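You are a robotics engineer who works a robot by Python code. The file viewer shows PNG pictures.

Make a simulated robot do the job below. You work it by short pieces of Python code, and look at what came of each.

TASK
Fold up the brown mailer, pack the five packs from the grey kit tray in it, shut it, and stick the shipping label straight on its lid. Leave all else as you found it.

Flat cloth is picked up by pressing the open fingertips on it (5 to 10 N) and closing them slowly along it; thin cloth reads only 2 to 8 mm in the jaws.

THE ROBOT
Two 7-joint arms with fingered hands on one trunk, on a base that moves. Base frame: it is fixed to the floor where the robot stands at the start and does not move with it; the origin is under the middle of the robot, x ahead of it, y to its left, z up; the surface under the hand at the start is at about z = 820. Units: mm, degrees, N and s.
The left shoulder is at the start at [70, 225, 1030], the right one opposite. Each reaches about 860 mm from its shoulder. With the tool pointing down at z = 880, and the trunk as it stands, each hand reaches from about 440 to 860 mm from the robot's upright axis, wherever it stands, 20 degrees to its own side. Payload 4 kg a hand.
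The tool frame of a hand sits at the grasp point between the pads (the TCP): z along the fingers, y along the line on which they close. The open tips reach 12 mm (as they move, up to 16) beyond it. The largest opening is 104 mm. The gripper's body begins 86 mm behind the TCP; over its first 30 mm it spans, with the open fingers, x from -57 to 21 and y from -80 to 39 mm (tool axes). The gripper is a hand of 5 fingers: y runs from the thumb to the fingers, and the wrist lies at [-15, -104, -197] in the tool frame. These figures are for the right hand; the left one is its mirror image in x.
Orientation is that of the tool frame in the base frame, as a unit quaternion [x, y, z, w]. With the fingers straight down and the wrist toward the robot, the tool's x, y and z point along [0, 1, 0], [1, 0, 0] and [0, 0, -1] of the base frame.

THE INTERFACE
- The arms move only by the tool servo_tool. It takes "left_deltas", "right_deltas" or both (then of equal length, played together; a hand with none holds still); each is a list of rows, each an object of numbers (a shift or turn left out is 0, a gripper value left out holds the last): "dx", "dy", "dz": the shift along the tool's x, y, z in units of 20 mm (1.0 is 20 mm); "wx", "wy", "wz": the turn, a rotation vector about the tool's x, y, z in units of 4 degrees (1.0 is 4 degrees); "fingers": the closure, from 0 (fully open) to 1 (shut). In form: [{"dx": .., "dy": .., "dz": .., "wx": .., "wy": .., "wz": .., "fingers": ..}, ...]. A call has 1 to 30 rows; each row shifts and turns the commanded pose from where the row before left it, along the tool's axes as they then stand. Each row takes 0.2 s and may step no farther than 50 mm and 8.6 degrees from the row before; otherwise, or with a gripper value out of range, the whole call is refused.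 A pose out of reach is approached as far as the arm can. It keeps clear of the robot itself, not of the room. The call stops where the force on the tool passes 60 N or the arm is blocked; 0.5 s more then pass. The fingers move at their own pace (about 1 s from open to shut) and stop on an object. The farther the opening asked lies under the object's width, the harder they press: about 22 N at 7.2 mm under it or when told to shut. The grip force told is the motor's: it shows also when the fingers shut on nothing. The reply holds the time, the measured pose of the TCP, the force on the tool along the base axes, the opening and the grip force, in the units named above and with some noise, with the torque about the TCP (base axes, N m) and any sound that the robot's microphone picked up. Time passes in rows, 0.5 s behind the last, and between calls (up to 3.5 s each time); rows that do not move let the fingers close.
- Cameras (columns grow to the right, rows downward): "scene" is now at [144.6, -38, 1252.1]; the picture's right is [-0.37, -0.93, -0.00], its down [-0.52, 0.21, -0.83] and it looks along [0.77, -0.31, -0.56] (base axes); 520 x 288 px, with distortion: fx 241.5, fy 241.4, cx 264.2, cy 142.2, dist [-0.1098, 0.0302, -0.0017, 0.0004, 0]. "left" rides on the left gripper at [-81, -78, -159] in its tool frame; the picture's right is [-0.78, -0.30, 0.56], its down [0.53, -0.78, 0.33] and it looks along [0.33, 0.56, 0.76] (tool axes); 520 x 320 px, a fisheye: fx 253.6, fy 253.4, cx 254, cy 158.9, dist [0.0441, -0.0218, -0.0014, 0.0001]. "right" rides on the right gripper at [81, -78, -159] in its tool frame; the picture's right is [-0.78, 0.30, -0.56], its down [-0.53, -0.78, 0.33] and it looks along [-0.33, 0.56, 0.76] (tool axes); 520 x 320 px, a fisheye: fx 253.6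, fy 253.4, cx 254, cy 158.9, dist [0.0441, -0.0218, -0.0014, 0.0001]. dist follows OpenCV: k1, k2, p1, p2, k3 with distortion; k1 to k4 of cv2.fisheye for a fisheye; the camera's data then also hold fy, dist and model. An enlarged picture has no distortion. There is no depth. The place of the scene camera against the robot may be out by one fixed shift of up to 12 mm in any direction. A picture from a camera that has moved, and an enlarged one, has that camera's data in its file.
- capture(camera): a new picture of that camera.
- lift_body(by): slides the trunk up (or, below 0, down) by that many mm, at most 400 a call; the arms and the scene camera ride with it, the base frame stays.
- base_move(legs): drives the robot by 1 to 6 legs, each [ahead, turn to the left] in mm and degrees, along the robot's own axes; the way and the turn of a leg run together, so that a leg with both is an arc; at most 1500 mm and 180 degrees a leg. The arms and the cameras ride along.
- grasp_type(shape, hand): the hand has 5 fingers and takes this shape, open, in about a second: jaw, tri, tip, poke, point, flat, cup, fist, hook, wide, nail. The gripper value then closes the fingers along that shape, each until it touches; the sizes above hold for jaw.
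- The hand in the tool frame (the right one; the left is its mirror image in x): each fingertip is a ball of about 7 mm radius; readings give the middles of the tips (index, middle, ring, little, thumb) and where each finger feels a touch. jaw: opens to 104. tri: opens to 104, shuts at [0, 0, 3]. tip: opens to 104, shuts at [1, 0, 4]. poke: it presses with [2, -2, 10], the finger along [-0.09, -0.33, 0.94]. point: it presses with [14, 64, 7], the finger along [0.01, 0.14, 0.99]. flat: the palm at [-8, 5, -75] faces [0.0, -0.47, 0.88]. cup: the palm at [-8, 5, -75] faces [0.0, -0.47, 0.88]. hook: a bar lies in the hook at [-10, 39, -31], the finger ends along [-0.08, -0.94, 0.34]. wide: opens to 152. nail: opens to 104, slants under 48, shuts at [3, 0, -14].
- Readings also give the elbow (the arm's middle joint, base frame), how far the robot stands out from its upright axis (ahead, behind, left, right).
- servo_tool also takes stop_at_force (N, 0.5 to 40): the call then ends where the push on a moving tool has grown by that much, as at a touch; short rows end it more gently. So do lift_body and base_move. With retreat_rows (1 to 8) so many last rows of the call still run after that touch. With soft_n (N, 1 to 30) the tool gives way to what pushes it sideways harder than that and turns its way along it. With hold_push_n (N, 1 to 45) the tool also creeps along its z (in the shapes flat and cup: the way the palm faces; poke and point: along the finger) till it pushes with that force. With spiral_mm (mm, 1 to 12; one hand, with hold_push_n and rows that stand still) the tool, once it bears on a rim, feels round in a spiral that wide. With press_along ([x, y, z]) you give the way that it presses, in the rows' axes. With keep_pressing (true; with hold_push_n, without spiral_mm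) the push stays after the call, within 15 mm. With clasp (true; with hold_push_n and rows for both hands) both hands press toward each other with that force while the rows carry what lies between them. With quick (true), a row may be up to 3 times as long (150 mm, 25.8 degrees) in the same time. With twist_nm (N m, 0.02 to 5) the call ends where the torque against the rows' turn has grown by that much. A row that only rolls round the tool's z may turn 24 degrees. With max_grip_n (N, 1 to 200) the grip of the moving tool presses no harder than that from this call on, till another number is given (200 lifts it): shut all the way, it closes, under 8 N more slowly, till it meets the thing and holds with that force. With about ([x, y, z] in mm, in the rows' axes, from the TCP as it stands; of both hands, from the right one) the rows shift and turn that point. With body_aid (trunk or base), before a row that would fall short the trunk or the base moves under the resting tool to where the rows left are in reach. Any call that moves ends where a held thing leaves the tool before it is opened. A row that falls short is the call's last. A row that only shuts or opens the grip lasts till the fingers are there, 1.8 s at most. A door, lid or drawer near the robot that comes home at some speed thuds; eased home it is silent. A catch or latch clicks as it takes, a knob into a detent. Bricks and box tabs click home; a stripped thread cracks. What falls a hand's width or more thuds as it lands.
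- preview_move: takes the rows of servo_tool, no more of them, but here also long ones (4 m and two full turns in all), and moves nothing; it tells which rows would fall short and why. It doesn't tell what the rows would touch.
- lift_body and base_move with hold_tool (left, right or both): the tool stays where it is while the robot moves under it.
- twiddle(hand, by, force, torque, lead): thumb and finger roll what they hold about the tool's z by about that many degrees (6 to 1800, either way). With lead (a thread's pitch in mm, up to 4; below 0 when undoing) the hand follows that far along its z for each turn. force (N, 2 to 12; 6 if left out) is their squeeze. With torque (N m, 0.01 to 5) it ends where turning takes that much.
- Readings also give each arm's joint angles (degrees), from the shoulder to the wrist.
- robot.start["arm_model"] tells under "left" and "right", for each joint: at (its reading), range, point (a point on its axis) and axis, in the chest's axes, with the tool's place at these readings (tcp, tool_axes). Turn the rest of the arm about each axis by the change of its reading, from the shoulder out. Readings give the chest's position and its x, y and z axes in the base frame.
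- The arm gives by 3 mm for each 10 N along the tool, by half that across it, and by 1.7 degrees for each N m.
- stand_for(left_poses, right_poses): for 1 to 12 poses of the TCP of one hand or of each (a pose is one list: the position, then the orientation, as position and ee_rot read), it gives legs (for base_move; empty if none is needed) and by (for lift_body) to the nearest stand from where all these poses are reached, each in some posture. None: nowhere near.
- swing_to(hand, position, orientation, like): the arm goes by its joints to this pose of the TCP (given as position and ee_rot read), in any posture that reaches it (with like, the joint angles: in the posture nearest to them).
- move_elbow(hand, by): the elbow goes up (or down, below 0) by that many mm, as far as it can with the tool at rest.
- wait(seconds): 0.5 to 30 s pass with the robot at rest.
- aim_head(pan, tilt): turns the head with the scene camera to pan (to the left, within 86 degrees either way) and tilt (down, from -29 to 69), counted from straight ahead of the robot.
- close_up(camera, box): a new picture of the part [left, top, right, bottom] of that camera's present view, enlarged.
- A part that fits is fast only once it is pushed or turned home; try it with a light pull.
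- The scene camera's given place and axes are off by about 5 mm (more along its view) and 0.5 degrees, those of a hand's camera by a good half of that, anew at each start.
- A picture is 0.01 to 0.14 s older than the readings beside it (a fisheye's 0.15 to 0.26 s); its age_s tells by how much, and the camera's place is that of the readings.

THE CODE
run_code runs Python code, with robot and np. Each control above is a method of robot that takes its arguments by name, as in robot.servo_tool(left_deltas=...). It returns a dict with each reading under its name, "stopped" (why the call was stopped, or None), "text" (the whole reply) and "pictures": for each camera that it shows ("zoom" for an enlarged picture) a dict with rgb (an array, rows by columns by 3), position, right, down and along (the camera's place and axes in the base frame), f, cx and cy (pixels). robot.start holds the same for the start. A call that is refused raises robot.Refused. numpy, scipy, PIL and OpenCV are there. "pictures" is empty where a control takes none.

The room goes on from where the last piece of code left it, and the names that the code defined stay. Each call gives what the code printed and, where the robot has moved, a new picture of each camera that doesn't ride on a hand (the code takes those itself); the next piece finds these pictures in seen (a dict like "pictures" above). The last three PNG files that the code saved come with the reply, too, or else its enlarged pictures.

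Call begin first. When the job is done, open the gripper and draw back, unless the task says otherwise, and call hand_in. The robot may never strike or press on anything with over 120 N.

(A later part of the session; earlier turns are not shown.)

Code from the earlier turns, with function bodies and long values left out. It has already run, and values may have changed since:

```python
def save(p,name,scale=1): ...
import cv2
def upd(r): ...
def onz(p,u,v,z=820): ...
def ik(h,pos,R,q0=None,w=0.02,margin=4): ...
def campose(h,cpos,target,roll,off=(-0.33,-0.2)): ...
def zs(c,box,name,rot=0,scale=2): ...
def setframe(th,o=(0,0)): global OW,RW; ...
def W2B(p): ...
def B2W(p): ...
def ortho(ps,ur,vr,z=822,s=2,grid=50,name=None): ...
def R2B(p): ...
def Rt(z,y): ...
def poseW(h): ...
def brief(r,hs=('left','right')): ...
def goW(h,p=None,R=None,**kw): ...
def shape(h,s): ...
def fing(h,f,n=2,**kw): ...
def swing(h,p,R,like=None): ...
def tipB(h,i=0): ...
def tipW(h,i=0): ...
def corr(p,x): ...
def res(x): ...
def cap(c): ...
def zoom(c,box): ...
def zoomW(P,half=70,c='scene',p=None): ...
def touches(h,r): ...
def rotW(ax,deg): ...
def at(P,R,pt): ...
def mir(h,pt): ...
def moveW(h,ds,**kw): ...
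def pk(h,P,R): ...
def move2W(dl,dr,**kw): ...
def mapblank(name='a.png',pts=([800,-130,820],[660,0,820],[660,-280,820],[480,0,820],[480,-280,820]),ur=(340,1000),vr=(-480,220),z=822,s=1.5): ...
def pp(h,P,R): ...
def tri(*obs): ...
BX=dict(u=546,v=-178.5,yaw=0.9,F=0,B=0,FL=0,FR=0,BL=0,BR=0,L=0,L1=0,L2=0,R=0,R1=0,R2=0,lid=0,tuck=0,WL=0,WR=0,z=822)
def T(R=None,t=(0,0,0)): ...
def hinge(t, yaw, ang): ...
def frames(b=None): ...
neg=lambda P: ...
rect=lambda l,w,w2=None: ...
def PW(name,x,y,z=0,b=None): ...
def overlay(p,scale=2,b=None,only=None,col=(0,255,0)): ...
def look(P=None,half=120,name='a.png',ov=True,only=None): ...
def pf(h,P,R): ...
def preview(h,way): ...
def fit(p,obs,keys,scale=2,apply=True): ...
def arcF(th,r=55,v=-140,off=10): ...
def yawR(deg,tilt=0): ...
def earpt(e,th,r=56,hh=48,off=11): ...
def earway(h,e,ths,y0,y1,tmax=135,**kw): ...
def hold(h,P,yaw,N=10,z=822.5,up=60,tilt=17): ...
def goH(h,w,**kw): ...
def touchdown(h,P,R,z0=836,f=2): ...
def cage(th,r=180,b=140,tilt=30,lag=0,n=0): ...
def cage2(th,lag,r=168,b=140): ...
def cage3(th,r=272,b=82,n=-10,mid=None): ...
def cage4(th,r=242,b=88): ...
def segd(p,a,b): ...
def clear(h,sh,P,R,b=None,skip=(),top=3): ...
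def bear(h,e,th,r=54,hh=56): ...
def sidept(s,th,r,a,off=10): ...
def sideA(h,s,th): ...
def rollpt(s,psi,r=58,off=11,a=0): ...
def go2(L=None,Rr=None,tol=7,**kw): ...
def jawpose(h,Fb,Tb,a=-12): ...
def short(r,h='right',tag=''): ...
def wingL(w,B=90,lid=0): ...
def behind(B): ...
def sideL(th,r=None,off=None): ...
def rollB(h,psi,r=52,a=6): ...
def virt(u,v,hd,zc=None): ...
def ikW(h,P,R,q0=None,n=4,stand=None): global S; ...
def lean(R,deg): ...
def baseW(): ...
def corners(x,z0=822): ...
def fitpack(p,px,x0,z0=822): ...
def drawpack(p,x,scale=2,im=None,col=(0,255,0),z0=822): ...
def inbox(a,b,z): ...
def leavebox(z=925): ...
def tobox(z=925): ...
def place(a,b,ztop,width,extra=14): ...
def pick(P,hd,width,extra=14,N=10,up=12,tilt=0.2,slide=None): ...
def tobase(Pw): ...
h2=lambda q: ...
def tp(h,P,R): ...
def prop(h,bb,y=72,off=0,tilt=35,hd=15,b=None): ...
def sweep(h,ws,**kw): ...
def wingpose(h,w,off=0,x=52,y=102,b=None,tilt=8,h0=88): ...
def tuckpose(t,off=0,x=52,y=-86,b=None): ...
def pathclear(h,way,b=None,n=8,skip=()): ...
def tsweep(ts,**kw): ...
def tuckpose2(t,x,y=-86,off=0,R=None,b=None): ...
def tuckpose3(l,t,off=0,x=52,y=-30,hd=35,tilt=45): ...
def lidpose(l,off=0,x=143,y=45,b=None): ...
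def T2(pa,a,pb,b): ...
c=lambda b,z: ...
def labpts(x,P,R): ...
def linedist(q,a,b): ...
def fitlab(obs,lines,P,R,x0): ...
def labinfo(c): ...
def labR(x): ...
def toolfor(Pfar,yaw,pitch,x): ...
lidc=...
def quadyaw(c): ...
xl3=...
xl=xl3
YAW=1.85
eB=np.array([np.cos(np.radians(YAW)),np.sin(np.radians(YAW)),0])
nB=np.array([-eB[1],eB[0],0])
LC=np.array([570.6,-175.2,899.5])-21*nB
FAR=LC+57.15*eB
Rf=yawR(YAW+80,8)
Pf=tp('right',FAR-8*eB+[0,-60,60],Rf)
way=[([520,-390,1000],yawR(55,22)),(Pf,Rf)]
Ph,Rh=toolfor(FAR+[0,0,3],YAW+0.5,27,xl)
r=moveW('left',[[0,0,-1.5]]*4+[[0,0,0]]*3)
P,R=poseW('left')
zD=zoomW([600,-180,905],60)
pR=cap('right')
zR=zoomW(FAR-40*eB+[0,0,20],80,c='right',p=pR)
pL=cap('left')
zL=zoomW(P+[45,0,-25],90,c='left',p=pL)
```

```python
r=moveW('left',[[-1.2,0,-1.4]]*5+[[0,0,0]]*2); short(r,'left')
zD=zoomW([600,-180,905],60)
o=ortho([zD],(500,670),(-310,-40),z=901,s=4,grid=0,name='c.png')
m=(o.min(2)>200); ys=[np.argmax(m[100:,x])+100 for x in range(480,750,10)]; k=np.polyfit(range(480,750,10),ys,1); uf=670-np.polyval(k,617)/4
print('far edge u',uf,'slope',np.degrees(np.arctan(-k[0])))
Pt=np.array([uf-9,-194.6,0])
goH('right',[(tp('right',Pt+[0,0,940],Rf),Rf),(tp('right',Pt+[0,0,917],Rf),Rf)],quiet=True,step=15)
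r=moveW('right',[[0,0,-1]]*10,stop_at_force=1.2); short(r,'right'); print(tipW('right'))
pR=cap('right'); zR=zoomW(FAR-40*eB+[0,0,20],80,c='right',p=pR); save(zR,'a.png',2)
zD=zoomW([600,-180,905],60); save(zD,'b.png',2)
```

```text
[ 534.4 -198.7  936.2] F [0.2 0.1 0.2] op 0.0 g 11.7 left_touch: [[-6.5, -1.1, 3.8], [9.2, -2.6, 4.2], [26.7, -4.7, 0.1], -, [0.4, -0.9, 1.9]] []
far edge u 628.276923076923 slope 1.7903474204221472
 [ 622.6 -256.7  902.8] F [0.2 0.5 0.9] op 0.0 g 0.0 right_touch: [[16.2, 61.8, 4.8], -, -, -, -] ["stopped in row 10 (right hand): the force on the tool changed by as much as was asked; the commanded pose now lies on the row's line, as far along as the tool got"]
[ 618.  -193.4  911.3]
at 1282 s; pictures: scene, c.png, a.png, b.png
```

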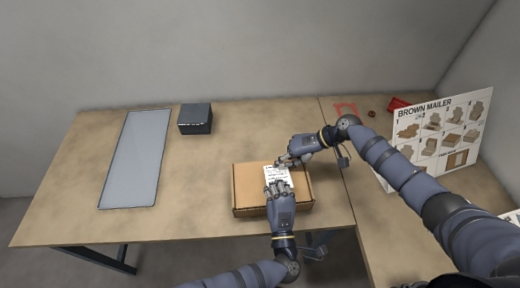

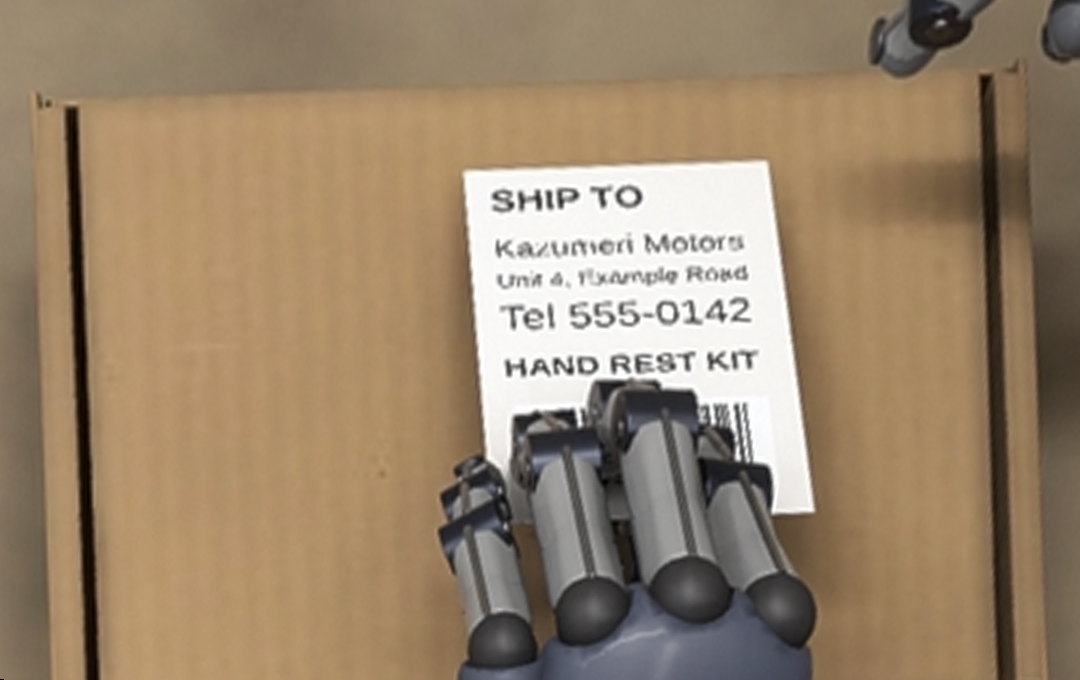

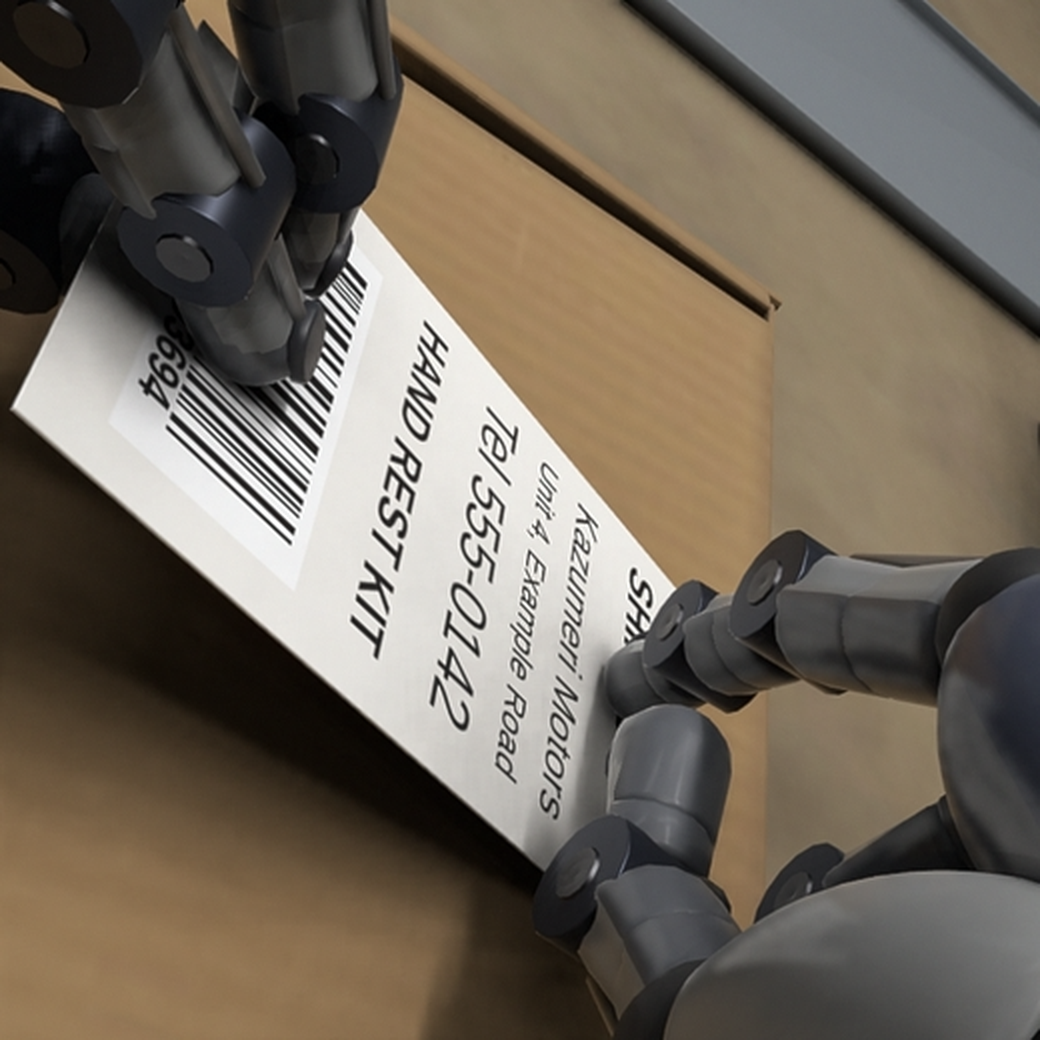

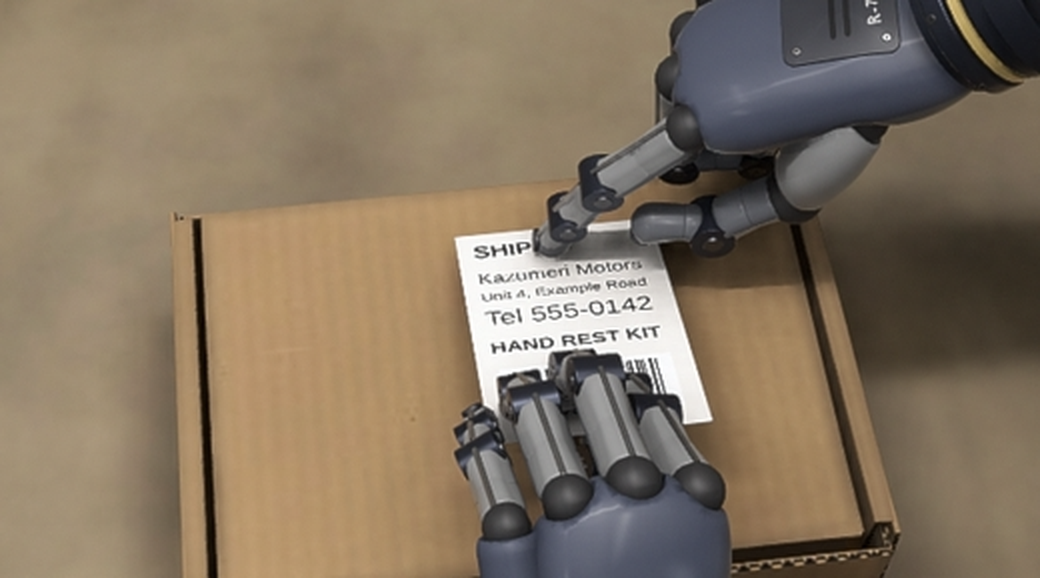

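```python
down=[float(v) for v in poseW('right')[1].inv().apply([0,0,-1])]
r=upd(robot.servo_tool(right_deltas=[{}]*5,hold_push_n=2.5,press_along=down,keep_pressing=True)); short(r,'right')
r=upd(robot.servo_tool(left_deltas=[{'fingers':0.96},{},{'fingers':0.92},{},{'fingers':0.88},{},{},{}])); short(r,'left'); short(r,'right'); print([tipW('left',i) for i in (0,1,4)],tipW('right'))
pR=cap('right'); zR=zoomW(FAR-60*eB+[0,0,20],90,c='right',p=pR); save(zR,'a.png',2)
zD=zoomW([600,-180,905],60); save(zD,'b.png',2)
```

```text
[ 622.8 -256.7  902.4] F [0.2 0.1 1.8] op 0.0 g 0.1 right_touch: [[16.5, 62.3, 4.9], -, -, -, -] []
 [ 534.1 -198.7  936.1] F [-0.1 -0.2 -0.4] op 12.0 g 0.1 left_touch: [-, -, -, -, [1.0, -9.5, 1.7]] []
 [ 622.1 -257.5  901.6] F [0.3 0.3 2.1] op 0.0 g 0.0 right_touch: [[15.2, 60.7, 5.7], -, -, -, -] []
[array([ 543.7, -206.5,  945.9]), array([ 543.1, -189.3,  948. ]), array([ 530.4, -196.6,  920.7])] [ 616.7 -194.4  909.2]
at 1286 s; pictures: scene, a.png, b.png
```

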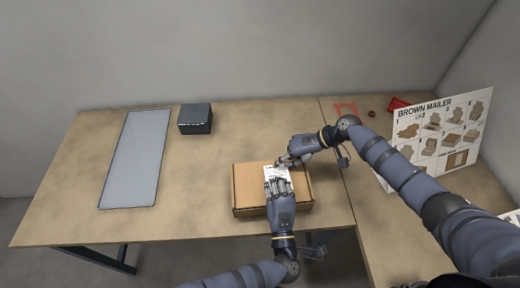

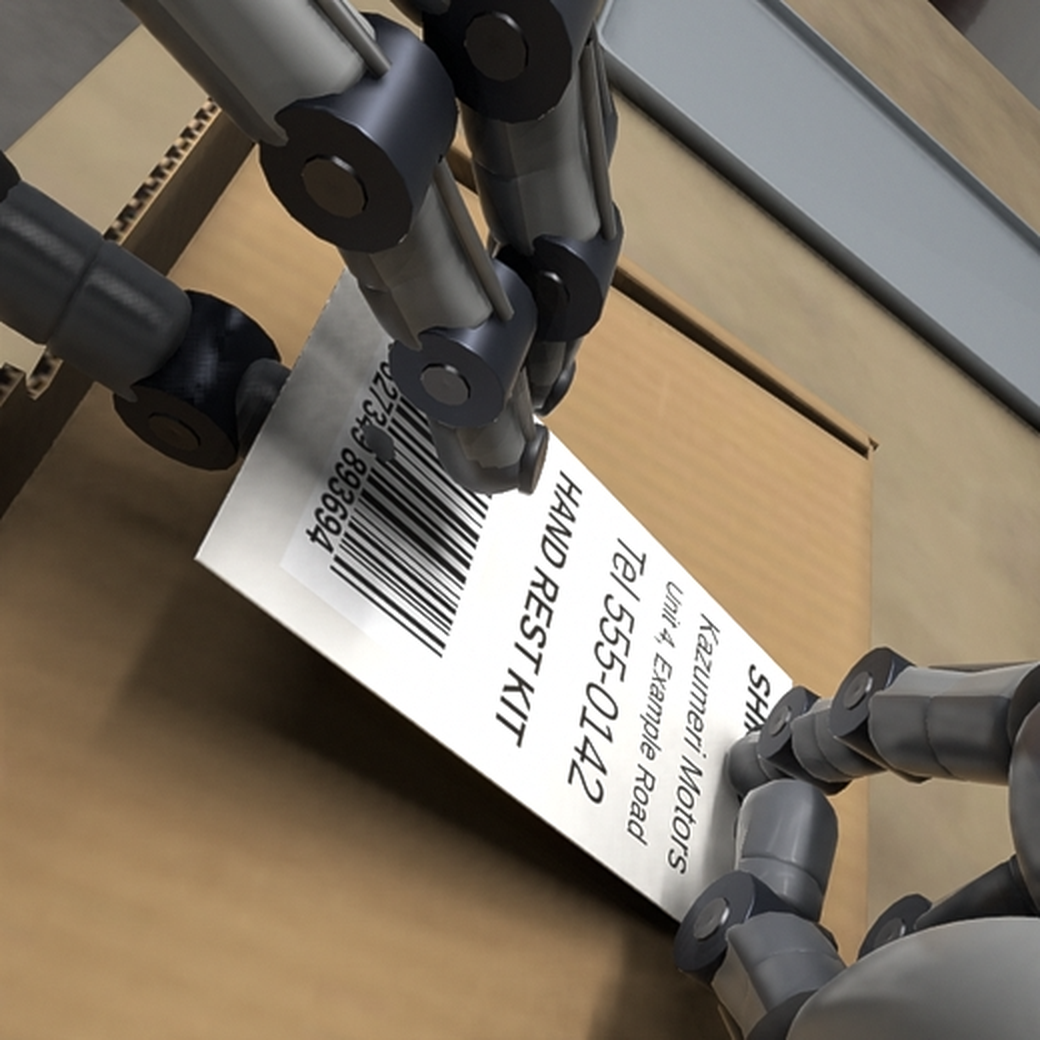

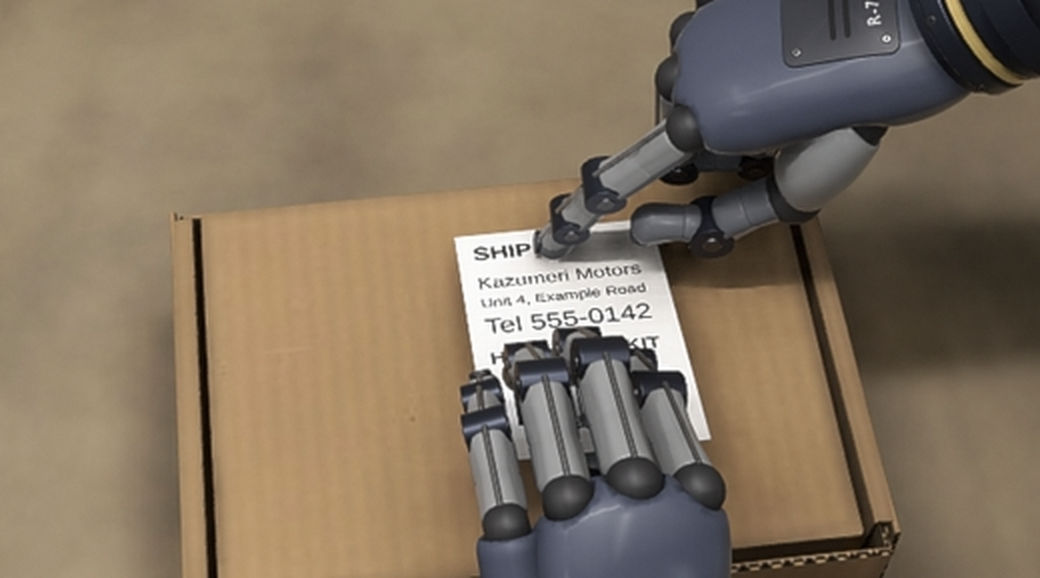

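```python
r=moveW('left',[list(-1.2*eB)]*12); short(r,'left'); short(r,'right')
r=moveW('left',[list(-1.0*eB)]*14+[[0,0,0]]*4); short(r,'left'); short(r,'right'); print(tipW('right'))
pR=cap('right'); zR=zoomW(FAR-60*eB+[0,0,10],90,c='right',p=pR); save(zR,'a.png',2)
zD=zoomW([590,-180,905],60); save(zD,'b.png',2)
o=ortho([zD],(480,670),(-310,-40),z=900,s=4,grid=0,name='c.png')
```

```text
[ 520.1 -198.3  937.7] F [ 0.5 -0.3 -0.3] op 14.0 g 0.1 None []
 [ 621.2 -257.8  901. ] F [ 0.3 -0.2  2.4] op 0.0 g 0.1 right_touch: [[14.9, 62.4, 4.5], -, -, -, -] []
 [ 507.3 -199.9  935.7] F [ 0.1  0.  -0. ] op 13.8 g 0.1 None []
 [ 620.4 -256.5  896.1] F [-0.1 -0.7  1.9] op 0.0 g 0.1 right_touch: [[14.1, 63.2, 5.0], -, -, -, -] []
[ 616.3 -192.2  904.7]
at 1293 s; pictures: scene, a.png, b.png, c.png
```

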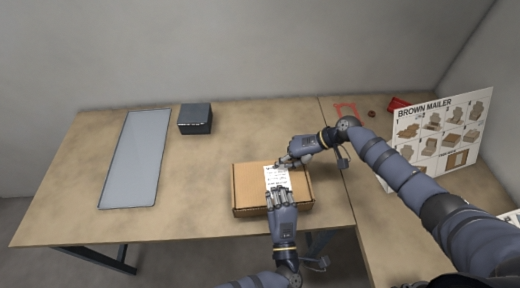

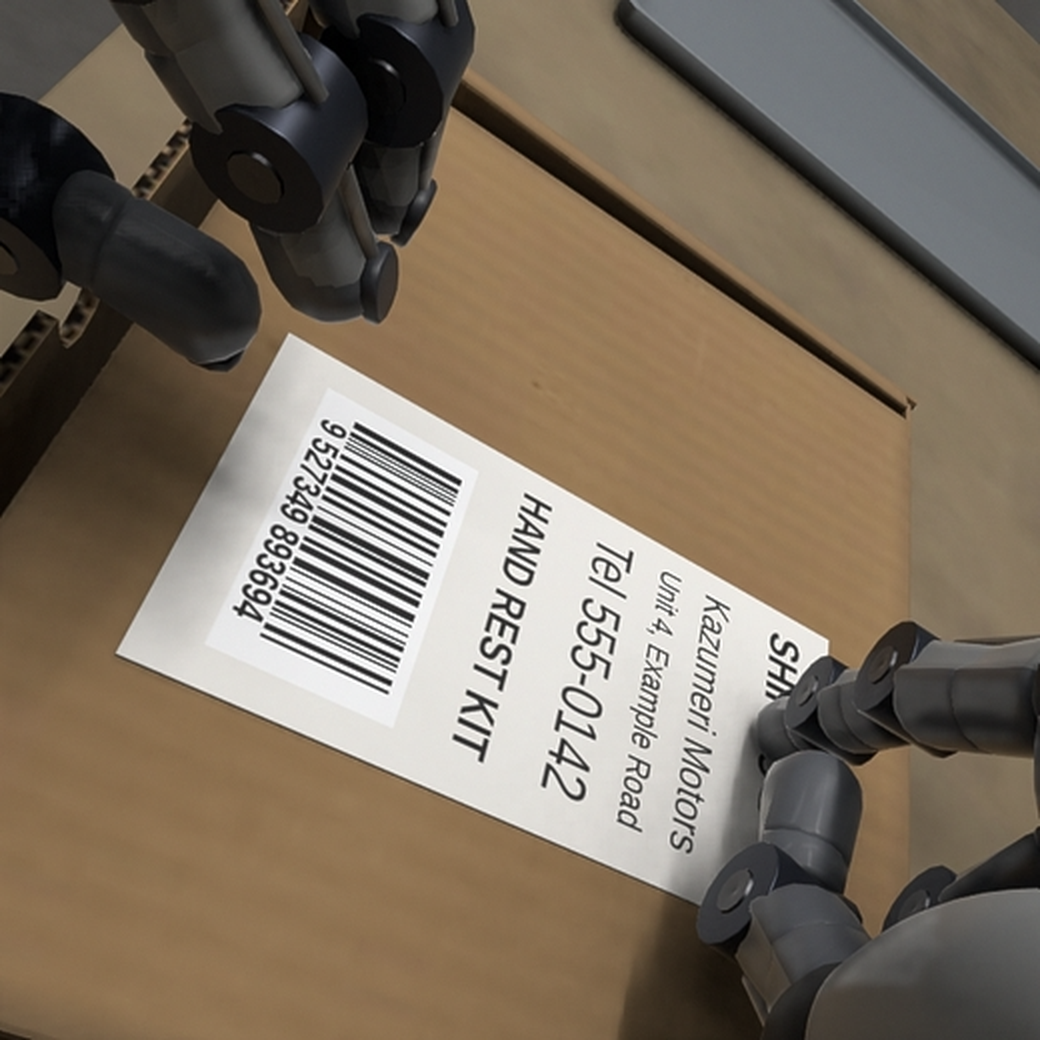

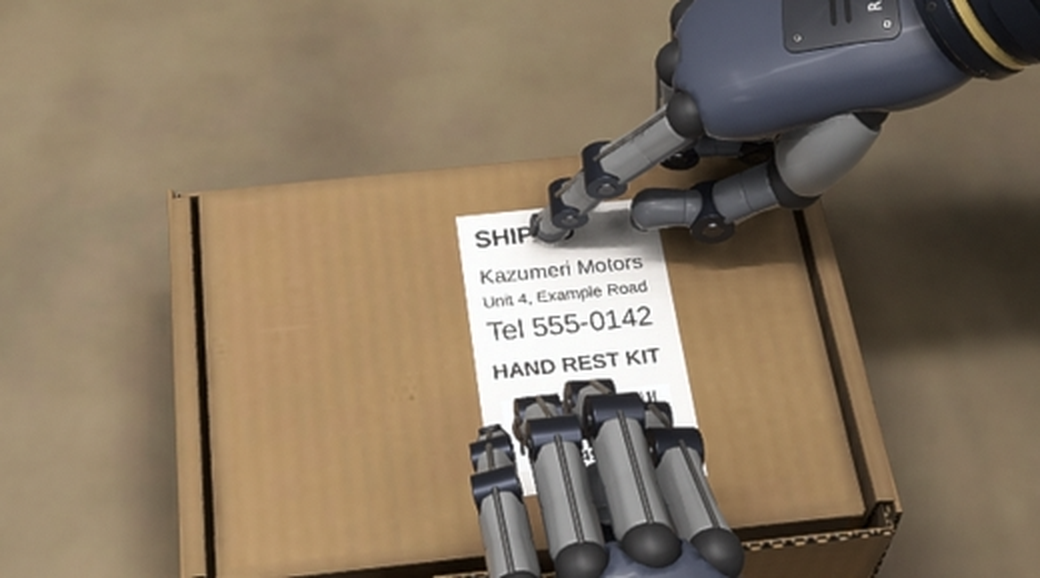

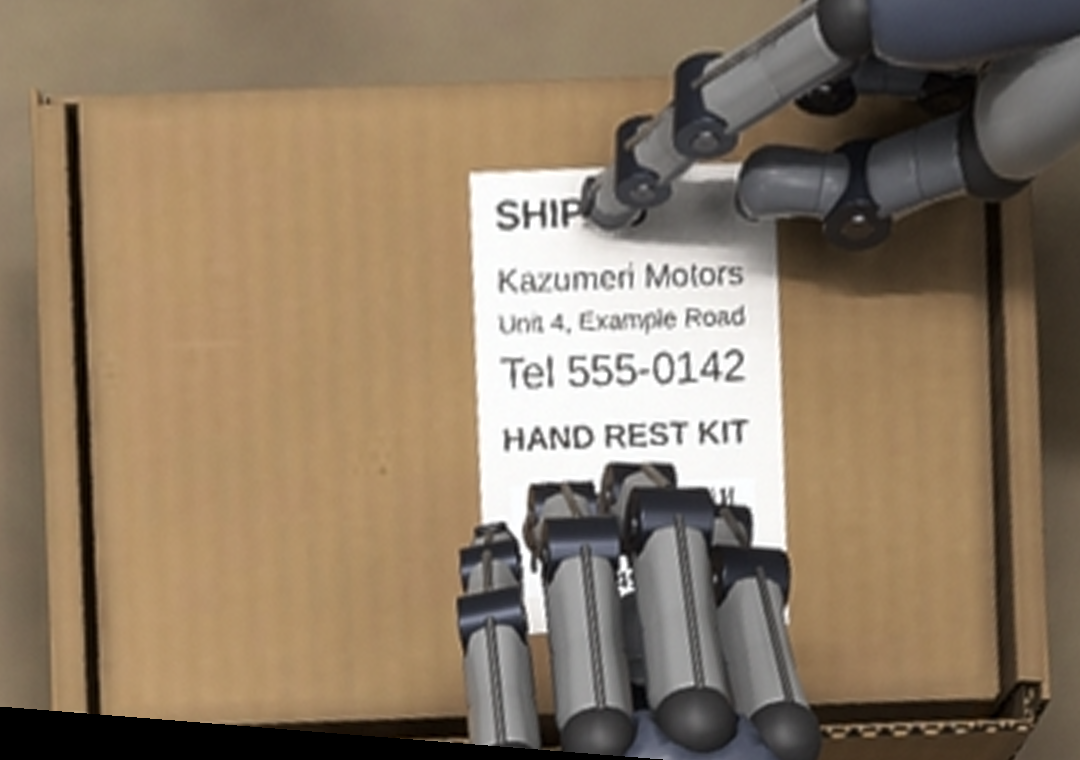

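```python
P0,R0=poseW('left')
goH('left',[(P0+[-20,10,25],R0),([470,-60,990],R0),([480,60,1000],yawR(-15,50))],quiet=True,step=30,tol=12)
r=upd(robot.servo_tool(right_deltas=[{}]*10,hold_push_n=10,press_along=down)); short(r,'right'); print(tipW('right'))
LC2=np.array([570.8,-197.3,0])
def dab(a,b,N=10):
    P=LC2+a*eB+b*nB
    moveW('right',[[0,0,5],[0,0,7]])
    goH('right',[(tp('right',P+[0,0,914],Rf),Rf),(tp('right',P+[0,0,908],Rf),Rf)],quiet=True,step=20)
    r=upd(robot.servo_tool(right_deltas=[{}]*10,hold_push_n=N,press_along=down)); short(r,'right',str((a,b))); print(tipW('right'))
dab(0,0,12)
dab(-42,0)
zD=zoomW([590,-180,905],60); save(zD,'b.png',2)
```

```text
[ 622.4 -257.1  894.7] F [-0.3 -0.8  8. ] op 95.9 g 0.0 right_touch: [[13.2, 63.8, 3.8], -, -, -, -] []
[ 617.4 -193.5  905.7]
(0, 0) [ 577.8 -257.9  892.9] F [-0.3 -2.4  8. ] op 0.0 g 0.1 right_touch: [[14.1, 64.1, 4.2], -, -, -, -] []
[ 572.3 -192.9  902.5]
(-42, 0) [ 533.2 -259.3  892.2] F [-0.2 -2.4  6.8] op 96.0 g 0.0 right_touch: [[14.1, 63.2, 4.6], -, -, -, -] []
[ 528.5 -195.5  903.5]
at 1307 s; pictures: scene, b.png
```

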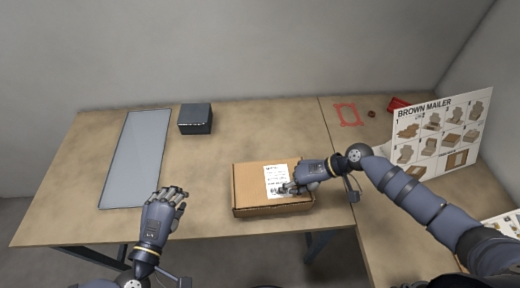

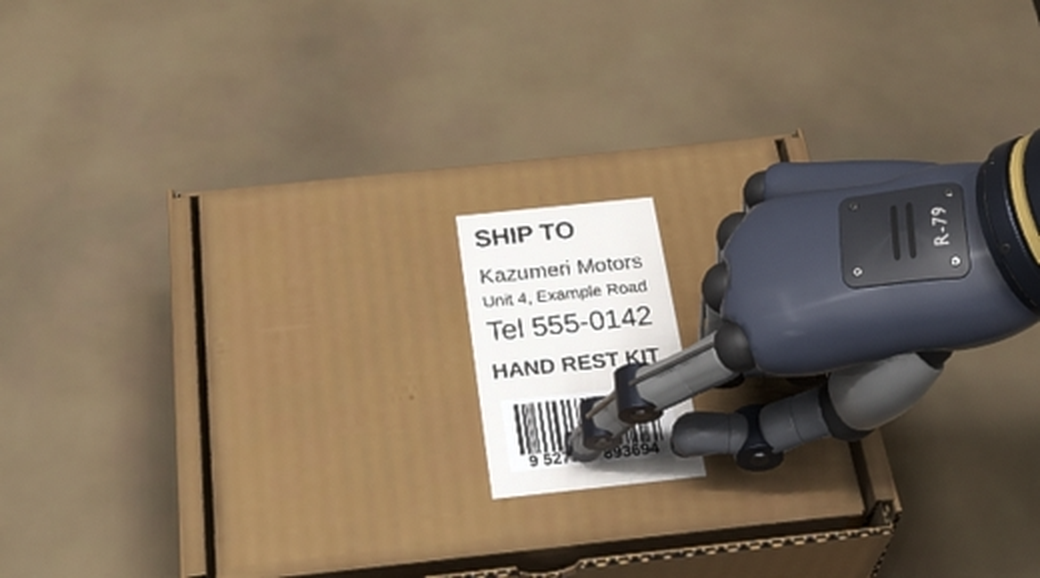

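```python
def dab(a,b,N=11,n=16):
    P=LC2+a*eB+b*nB
    moveW('right',[[0,0,6],[0,0,8]])
    goH('right',[(tp('right',P+[0,0,914],Rf),Rf),(tp('right',P+[0,0,907],Rf),Rf)],quiet=True,step=20)
    r=upd(robot.servo_tool(right_deltas=[{}]*n,hold_push_n=N,press_along=down)); print((a,b),tipW('right'),RW.inv().apply(r['right_wrist_force']),r['stopped'],[l for l in r['text'].split('\n') if 'heard' in l])
for a,b in ((-45,27),(-45,-27),(45,-27),(45,27)): dab(a,b)
dab(0,0,13,20)
moveW('right',[[0,0,6],[0,0,10],[0,0,20]])
goH('right',[(tp('right',LC2+[0,-130,980],Rf),Rf)],quiet=True,step=25)
zD=zoomW([572,-180,900],62); save(zD,'b.png',2)
o1=ortho([zD],(470,670),(-310,-40),z=899.5,s=4,grid=0,name='c.png')
pR=cap('right'); zR=zoomW(LC2+[0,0,900],90,c='right',p=pR); save(zR,'a.png',2)
```

```text
(-45, 27) [ 526.7 -168.3  901.9] [-1.1 -1.3 10. ] None []
(-45, -27) [ 528.3 -222.9  901.7] [-2.2 -2.8 11.8] None []
(45, -27) [ 616.7 -214.9  903.5] [ 0.5 -0.8 10.6] None []
(45, 27) [ 615.7 -163.6  902.3] [-1.  -2.1 11.8] None []
(0, 0) [ 570.6 -190.   903.7] [-0.5 -1.2 12.5] None []
at 1339 s; pictures: scene, b.png, c.png, a.png
```

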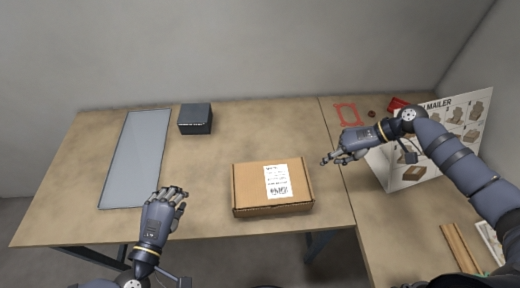

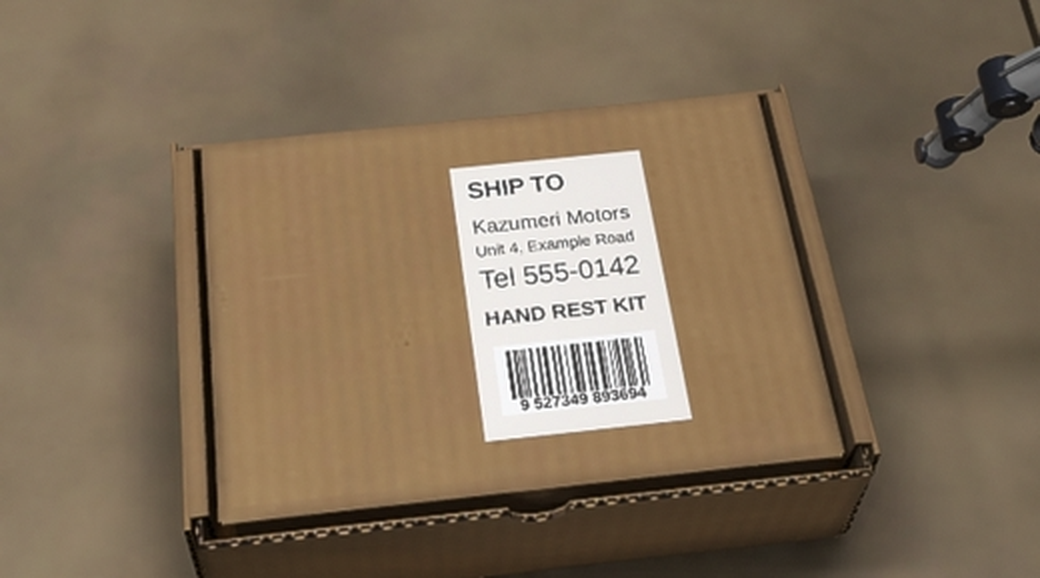

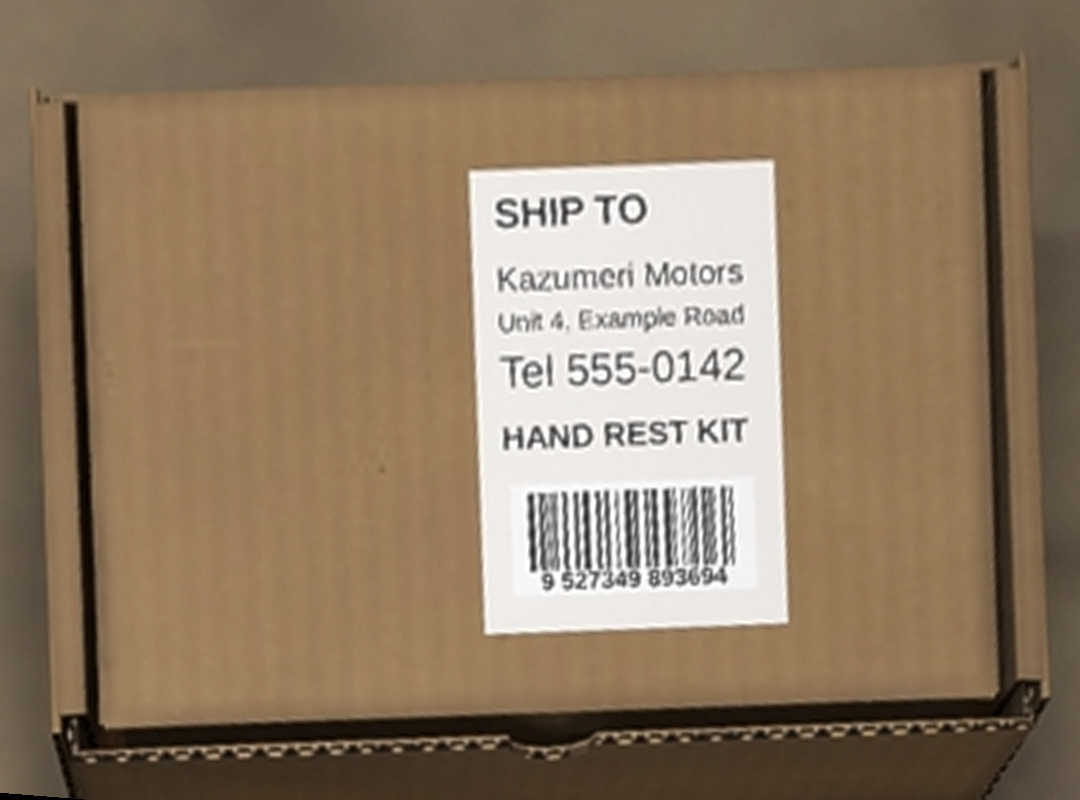

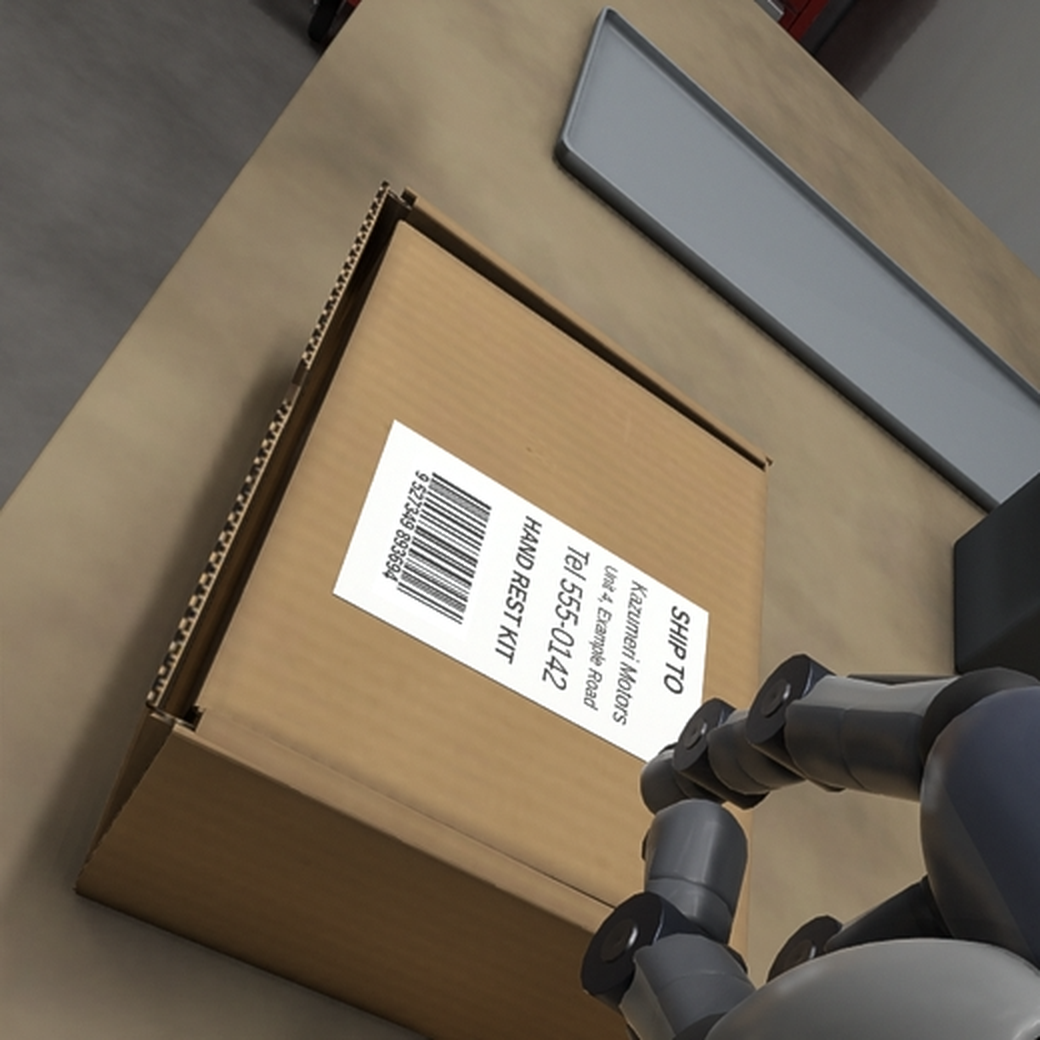

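```python
def labbox(o):
    m=(o.min(2)>190).astype(np.uint8); m=cv2.morphologyEx(m,cv2.MORPH_CLOSE,np.ones((9,9),np.uint8))
    c=max(cv2.findContours(m,cv2.RETR_EXTERNAL,cv2.CHAIN_APPROX_NONE)[0],key=cv2.contourArea); (x,y),(w,h),a=cv2.minAreaRect(c)
    return round(670-y/4,1),round(-40-x/4,1),round(w/4,1),round(h/4,1),round(a,2)
print(labbox(o1))
P=LC2+20*nB
goH('right',[(tp('right',P+[0,0,935],Rf),Rf),(tp('right',P+[0,0,908],Rf),Rf)],quiet=True,step=25)
r=upd(robot.servo_tool(right_deltas=[{}]*8,hold_push_n=3,press_along=down)); short(r,'right')
r=moveW('right',[list(-2*nB)]*8,hold_push_n=3,press_along=down); short(r,'right'); print(tipW('right'))
moveW('right',[[0,0,6],[0,0,10],[0,0,20]])
goH('right',[(tp('right',LC2+[0,-130,980],Rf),Rf)],quiet=True,step=25)
zD=zoomW([572,-180,900],62)
o2=ortho([zD],(470,670),(-310,-40),z=899.5,s=4,grid=0,name='c.png'); print(labbox(o2))
```

```text
(570.8, -197.1, 115.7, 75.8, 88.12)
 [ 577.6 -240.4  894.3] F [ 0.2 -0.4  1.2] op 0.3 g 0.0 right_touch: [[13.2, 61.9, 5.1], -, -, -, -] []
 [ 575.6 -255.3  893.6] F [-0.6  1.3  3.4] op 96.2 g 0.1 right_touch: [[13.9, 61.6, 4.6], -, -, -, -] []
[ 570.1 -191.8  904.6]
(570.7, -197.2, 115.6, 75.9, 88.04)
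at 1348 s; pictures: scene, c.png
```

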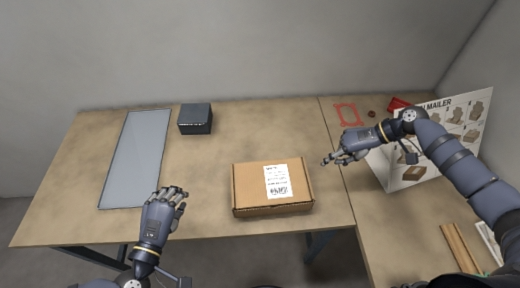

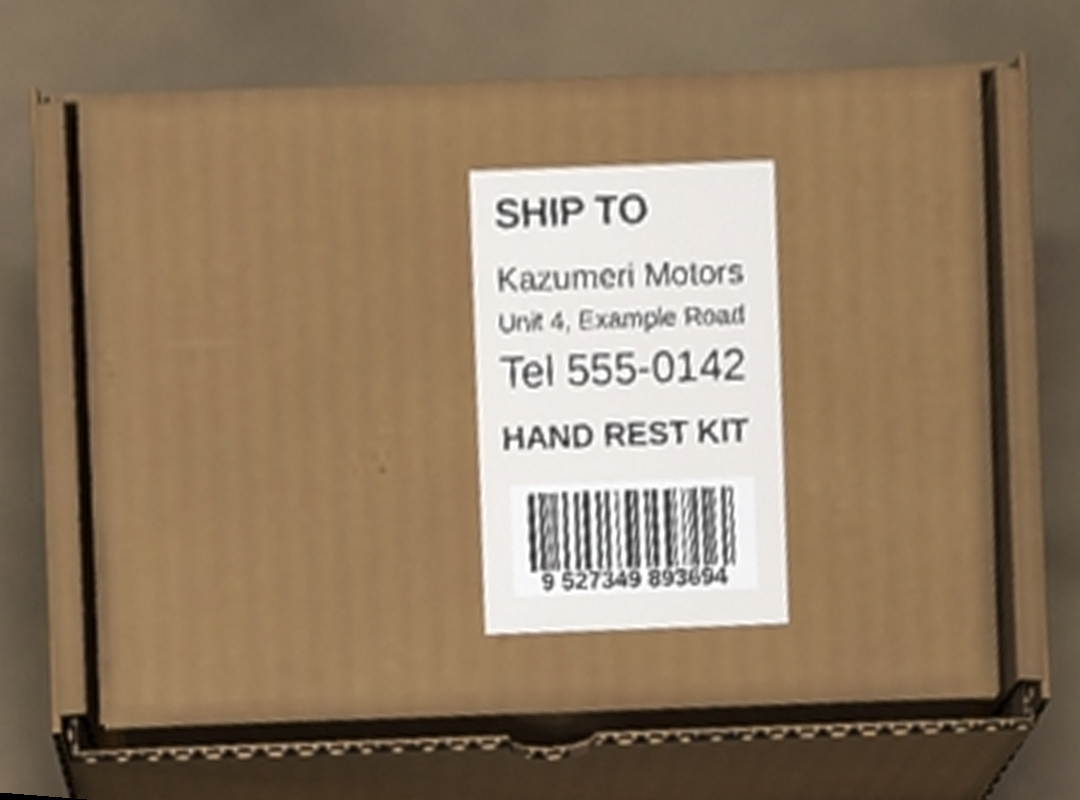

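```python
for a in (48,24,0,-24,-48):
    P=LC2+a*eB+29*nB
    goH('right',[(tp('right',P+[0,0,918],Rf),Rf),(tp('right',P+[0,0,905],Rf),Rf)],quiet=True,step=30)
    upd(robot.servo_tool(right_deltas=[{}]*8,hold_push_n=7,press_along=down))
    r=moveW('right',[list(-5*nB)]*12,hold_push_n=7,press_along=down); print(a,tipW('right'),RW.inv().apply(r['right_wrist_force']),r['stopped'])
    moveW('right',[[0,0,6],[0,0,8]])
goH('right',[(tp('right',LC2+[0,-40,950],Rf),Rf),(tp('right',LC2+[0,-130,980],Rf),Rf)],quiet=True,step=25)
zD=zoomW([572,-180,900],62)
o2=ortho([zD],(470,670),(-310,-40),z=899.5,s=4,grid=0,name='c.png'); print(labbox(o2))
P0,R0=poseW('left')
goH('left',[([540,30,960],yawR(-50,45)),([560,20,900],yawR(-70,50))],quiet=True,step=30,tol=12)
pL=cap('left'); zL=zoomW([540,-60,870],90,c='left',p=pL); save(zL,'a.png',2)
```

```text
48 [ 620.1 -222.9  904.6] [-0.2  4.   7.8] None
24 [ 595.  -221.7  904.1] [-0.5  4.2  8.3] None
0 [ 573.1 -220.2  902.7] [0.6 2.2 9.2] None
-24 [ 547.7 -220.9  902.6] [-0.6  3.1  7.7] None
-48 [ 523.1 -221.7  902. ] [-0.3  2.8  8.1] None
(570.8, -197.2, 115.6, 75.9, 88.01)
at 1388 s; pictures: scene, c.png, a.png
```

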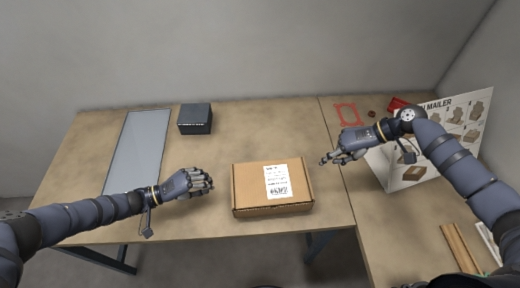

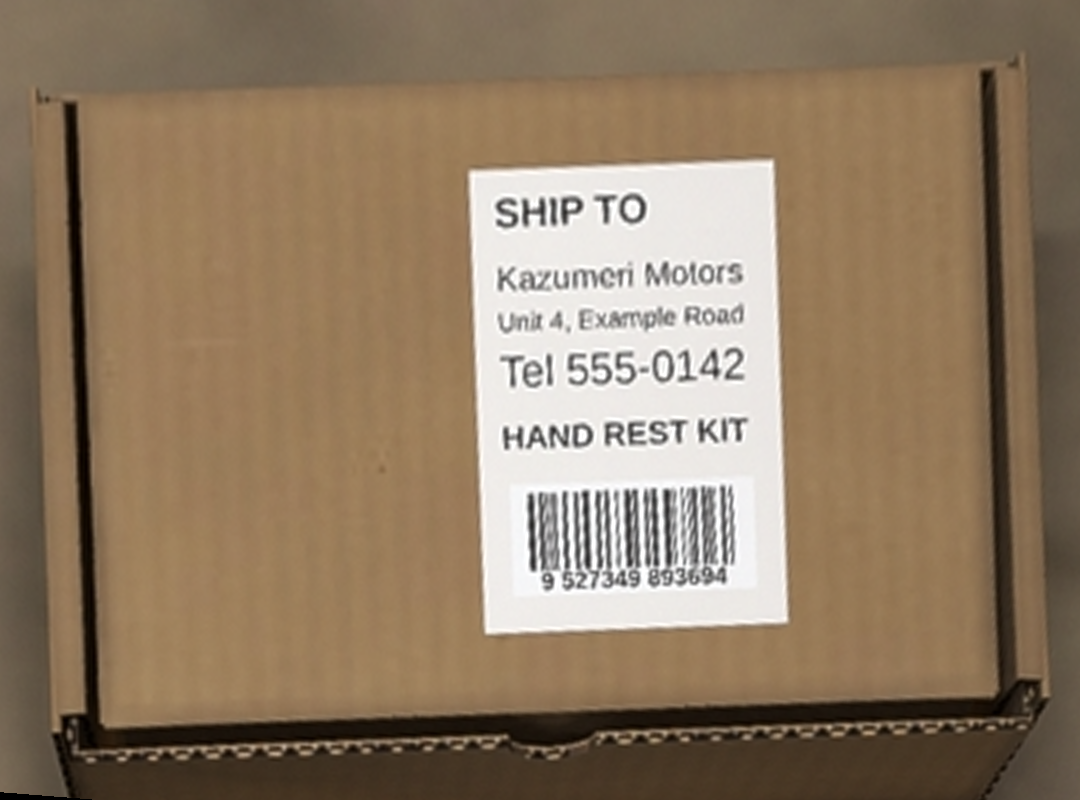

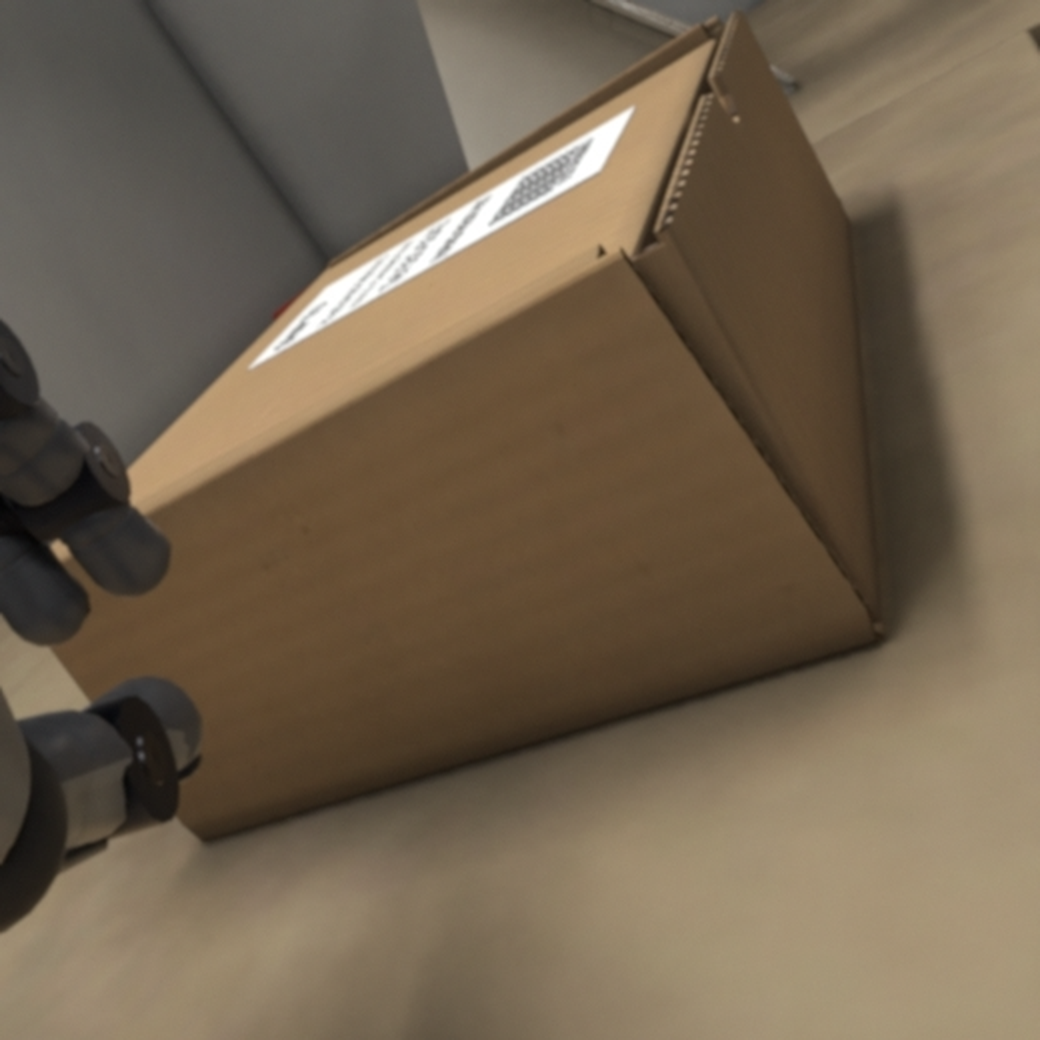

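```python
BX.update(u=572,v=-174.8,yaw=2.0,F=84.5,lid=91,tuck=87)
goH('left',[([560,50,970],yawR(-70,30))],quiet=True,step=30,tol=12)
shape('left','point')
Rl=yawR(-85,5)
goH('left',[(tp('left',inbox(45,45,945),Rl),Rl),(tp('left',inbox(45,45,910),Rl),Rl)],quiet=True,step=25)
dl=[float(v) for v in poseW('left')[1].inv().apply([0,0,-1])]
r=upd(robot.servo_tool(left_deltas=[{}]*14,hold_push_n=10,press_along=dl,keep_pressing=True)); short(r,'left')
Rr_=yawR(30,42)
way=[([470,-340,960],yawR(45,30)),(tp('right',inbox(-135,0,915),Rr_),Rr_),(tp('right',inbox(-108,25,886),Rr_),Rr_)]
pathclear('right',way); preview('right',way+[(tp('right',inbox(-88,25,886),Rr_),Rr_)])
goH('right',way,quiet=True,step=25)
r=goH('right',[(tp('right',inbox(-86,25,886),Rr_),Rr_)],quiet=True,step=2,stop_at_force=7); short(r,'right'); print(tobase(tipW('right')))
pL=cap('left'); save(pL,'a.png',2)
zD=zoomW([560,-180,900],62); save(zD,'b.png',2)
```

```text
[626.3 -61.  896.9] F [-0.7  2.6  8.4] op 0.1 g 0.0 left_touch: [[-14.4, 64.4, 4.2], -, -, -, -] []
right [(85.6, 'thip', 'R'), (49.6, 'dip1', 'F'), (21.6, 'dip1', 'F')]
every row is in reach
right fingertips at the last pose, as now bent (base frame): [[414.0, -295.0, 889.0], [331.0, -336.0, 885.0], [329.0, -353.0, 887.0], [329.0, -365.0, 890.0], [373.0, -300.0, 888.0]]
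 [ 447.9 -189.5  846.5] F [-4.3 -0.4 -0.2] op 0.0 g 0.1 right_touch: [[11.1, 67.8, 6.6], -, -, -, -] []
[-91.6  24.9 887. ]
at 1402 s; pictures: scene, a.png, b.png
```

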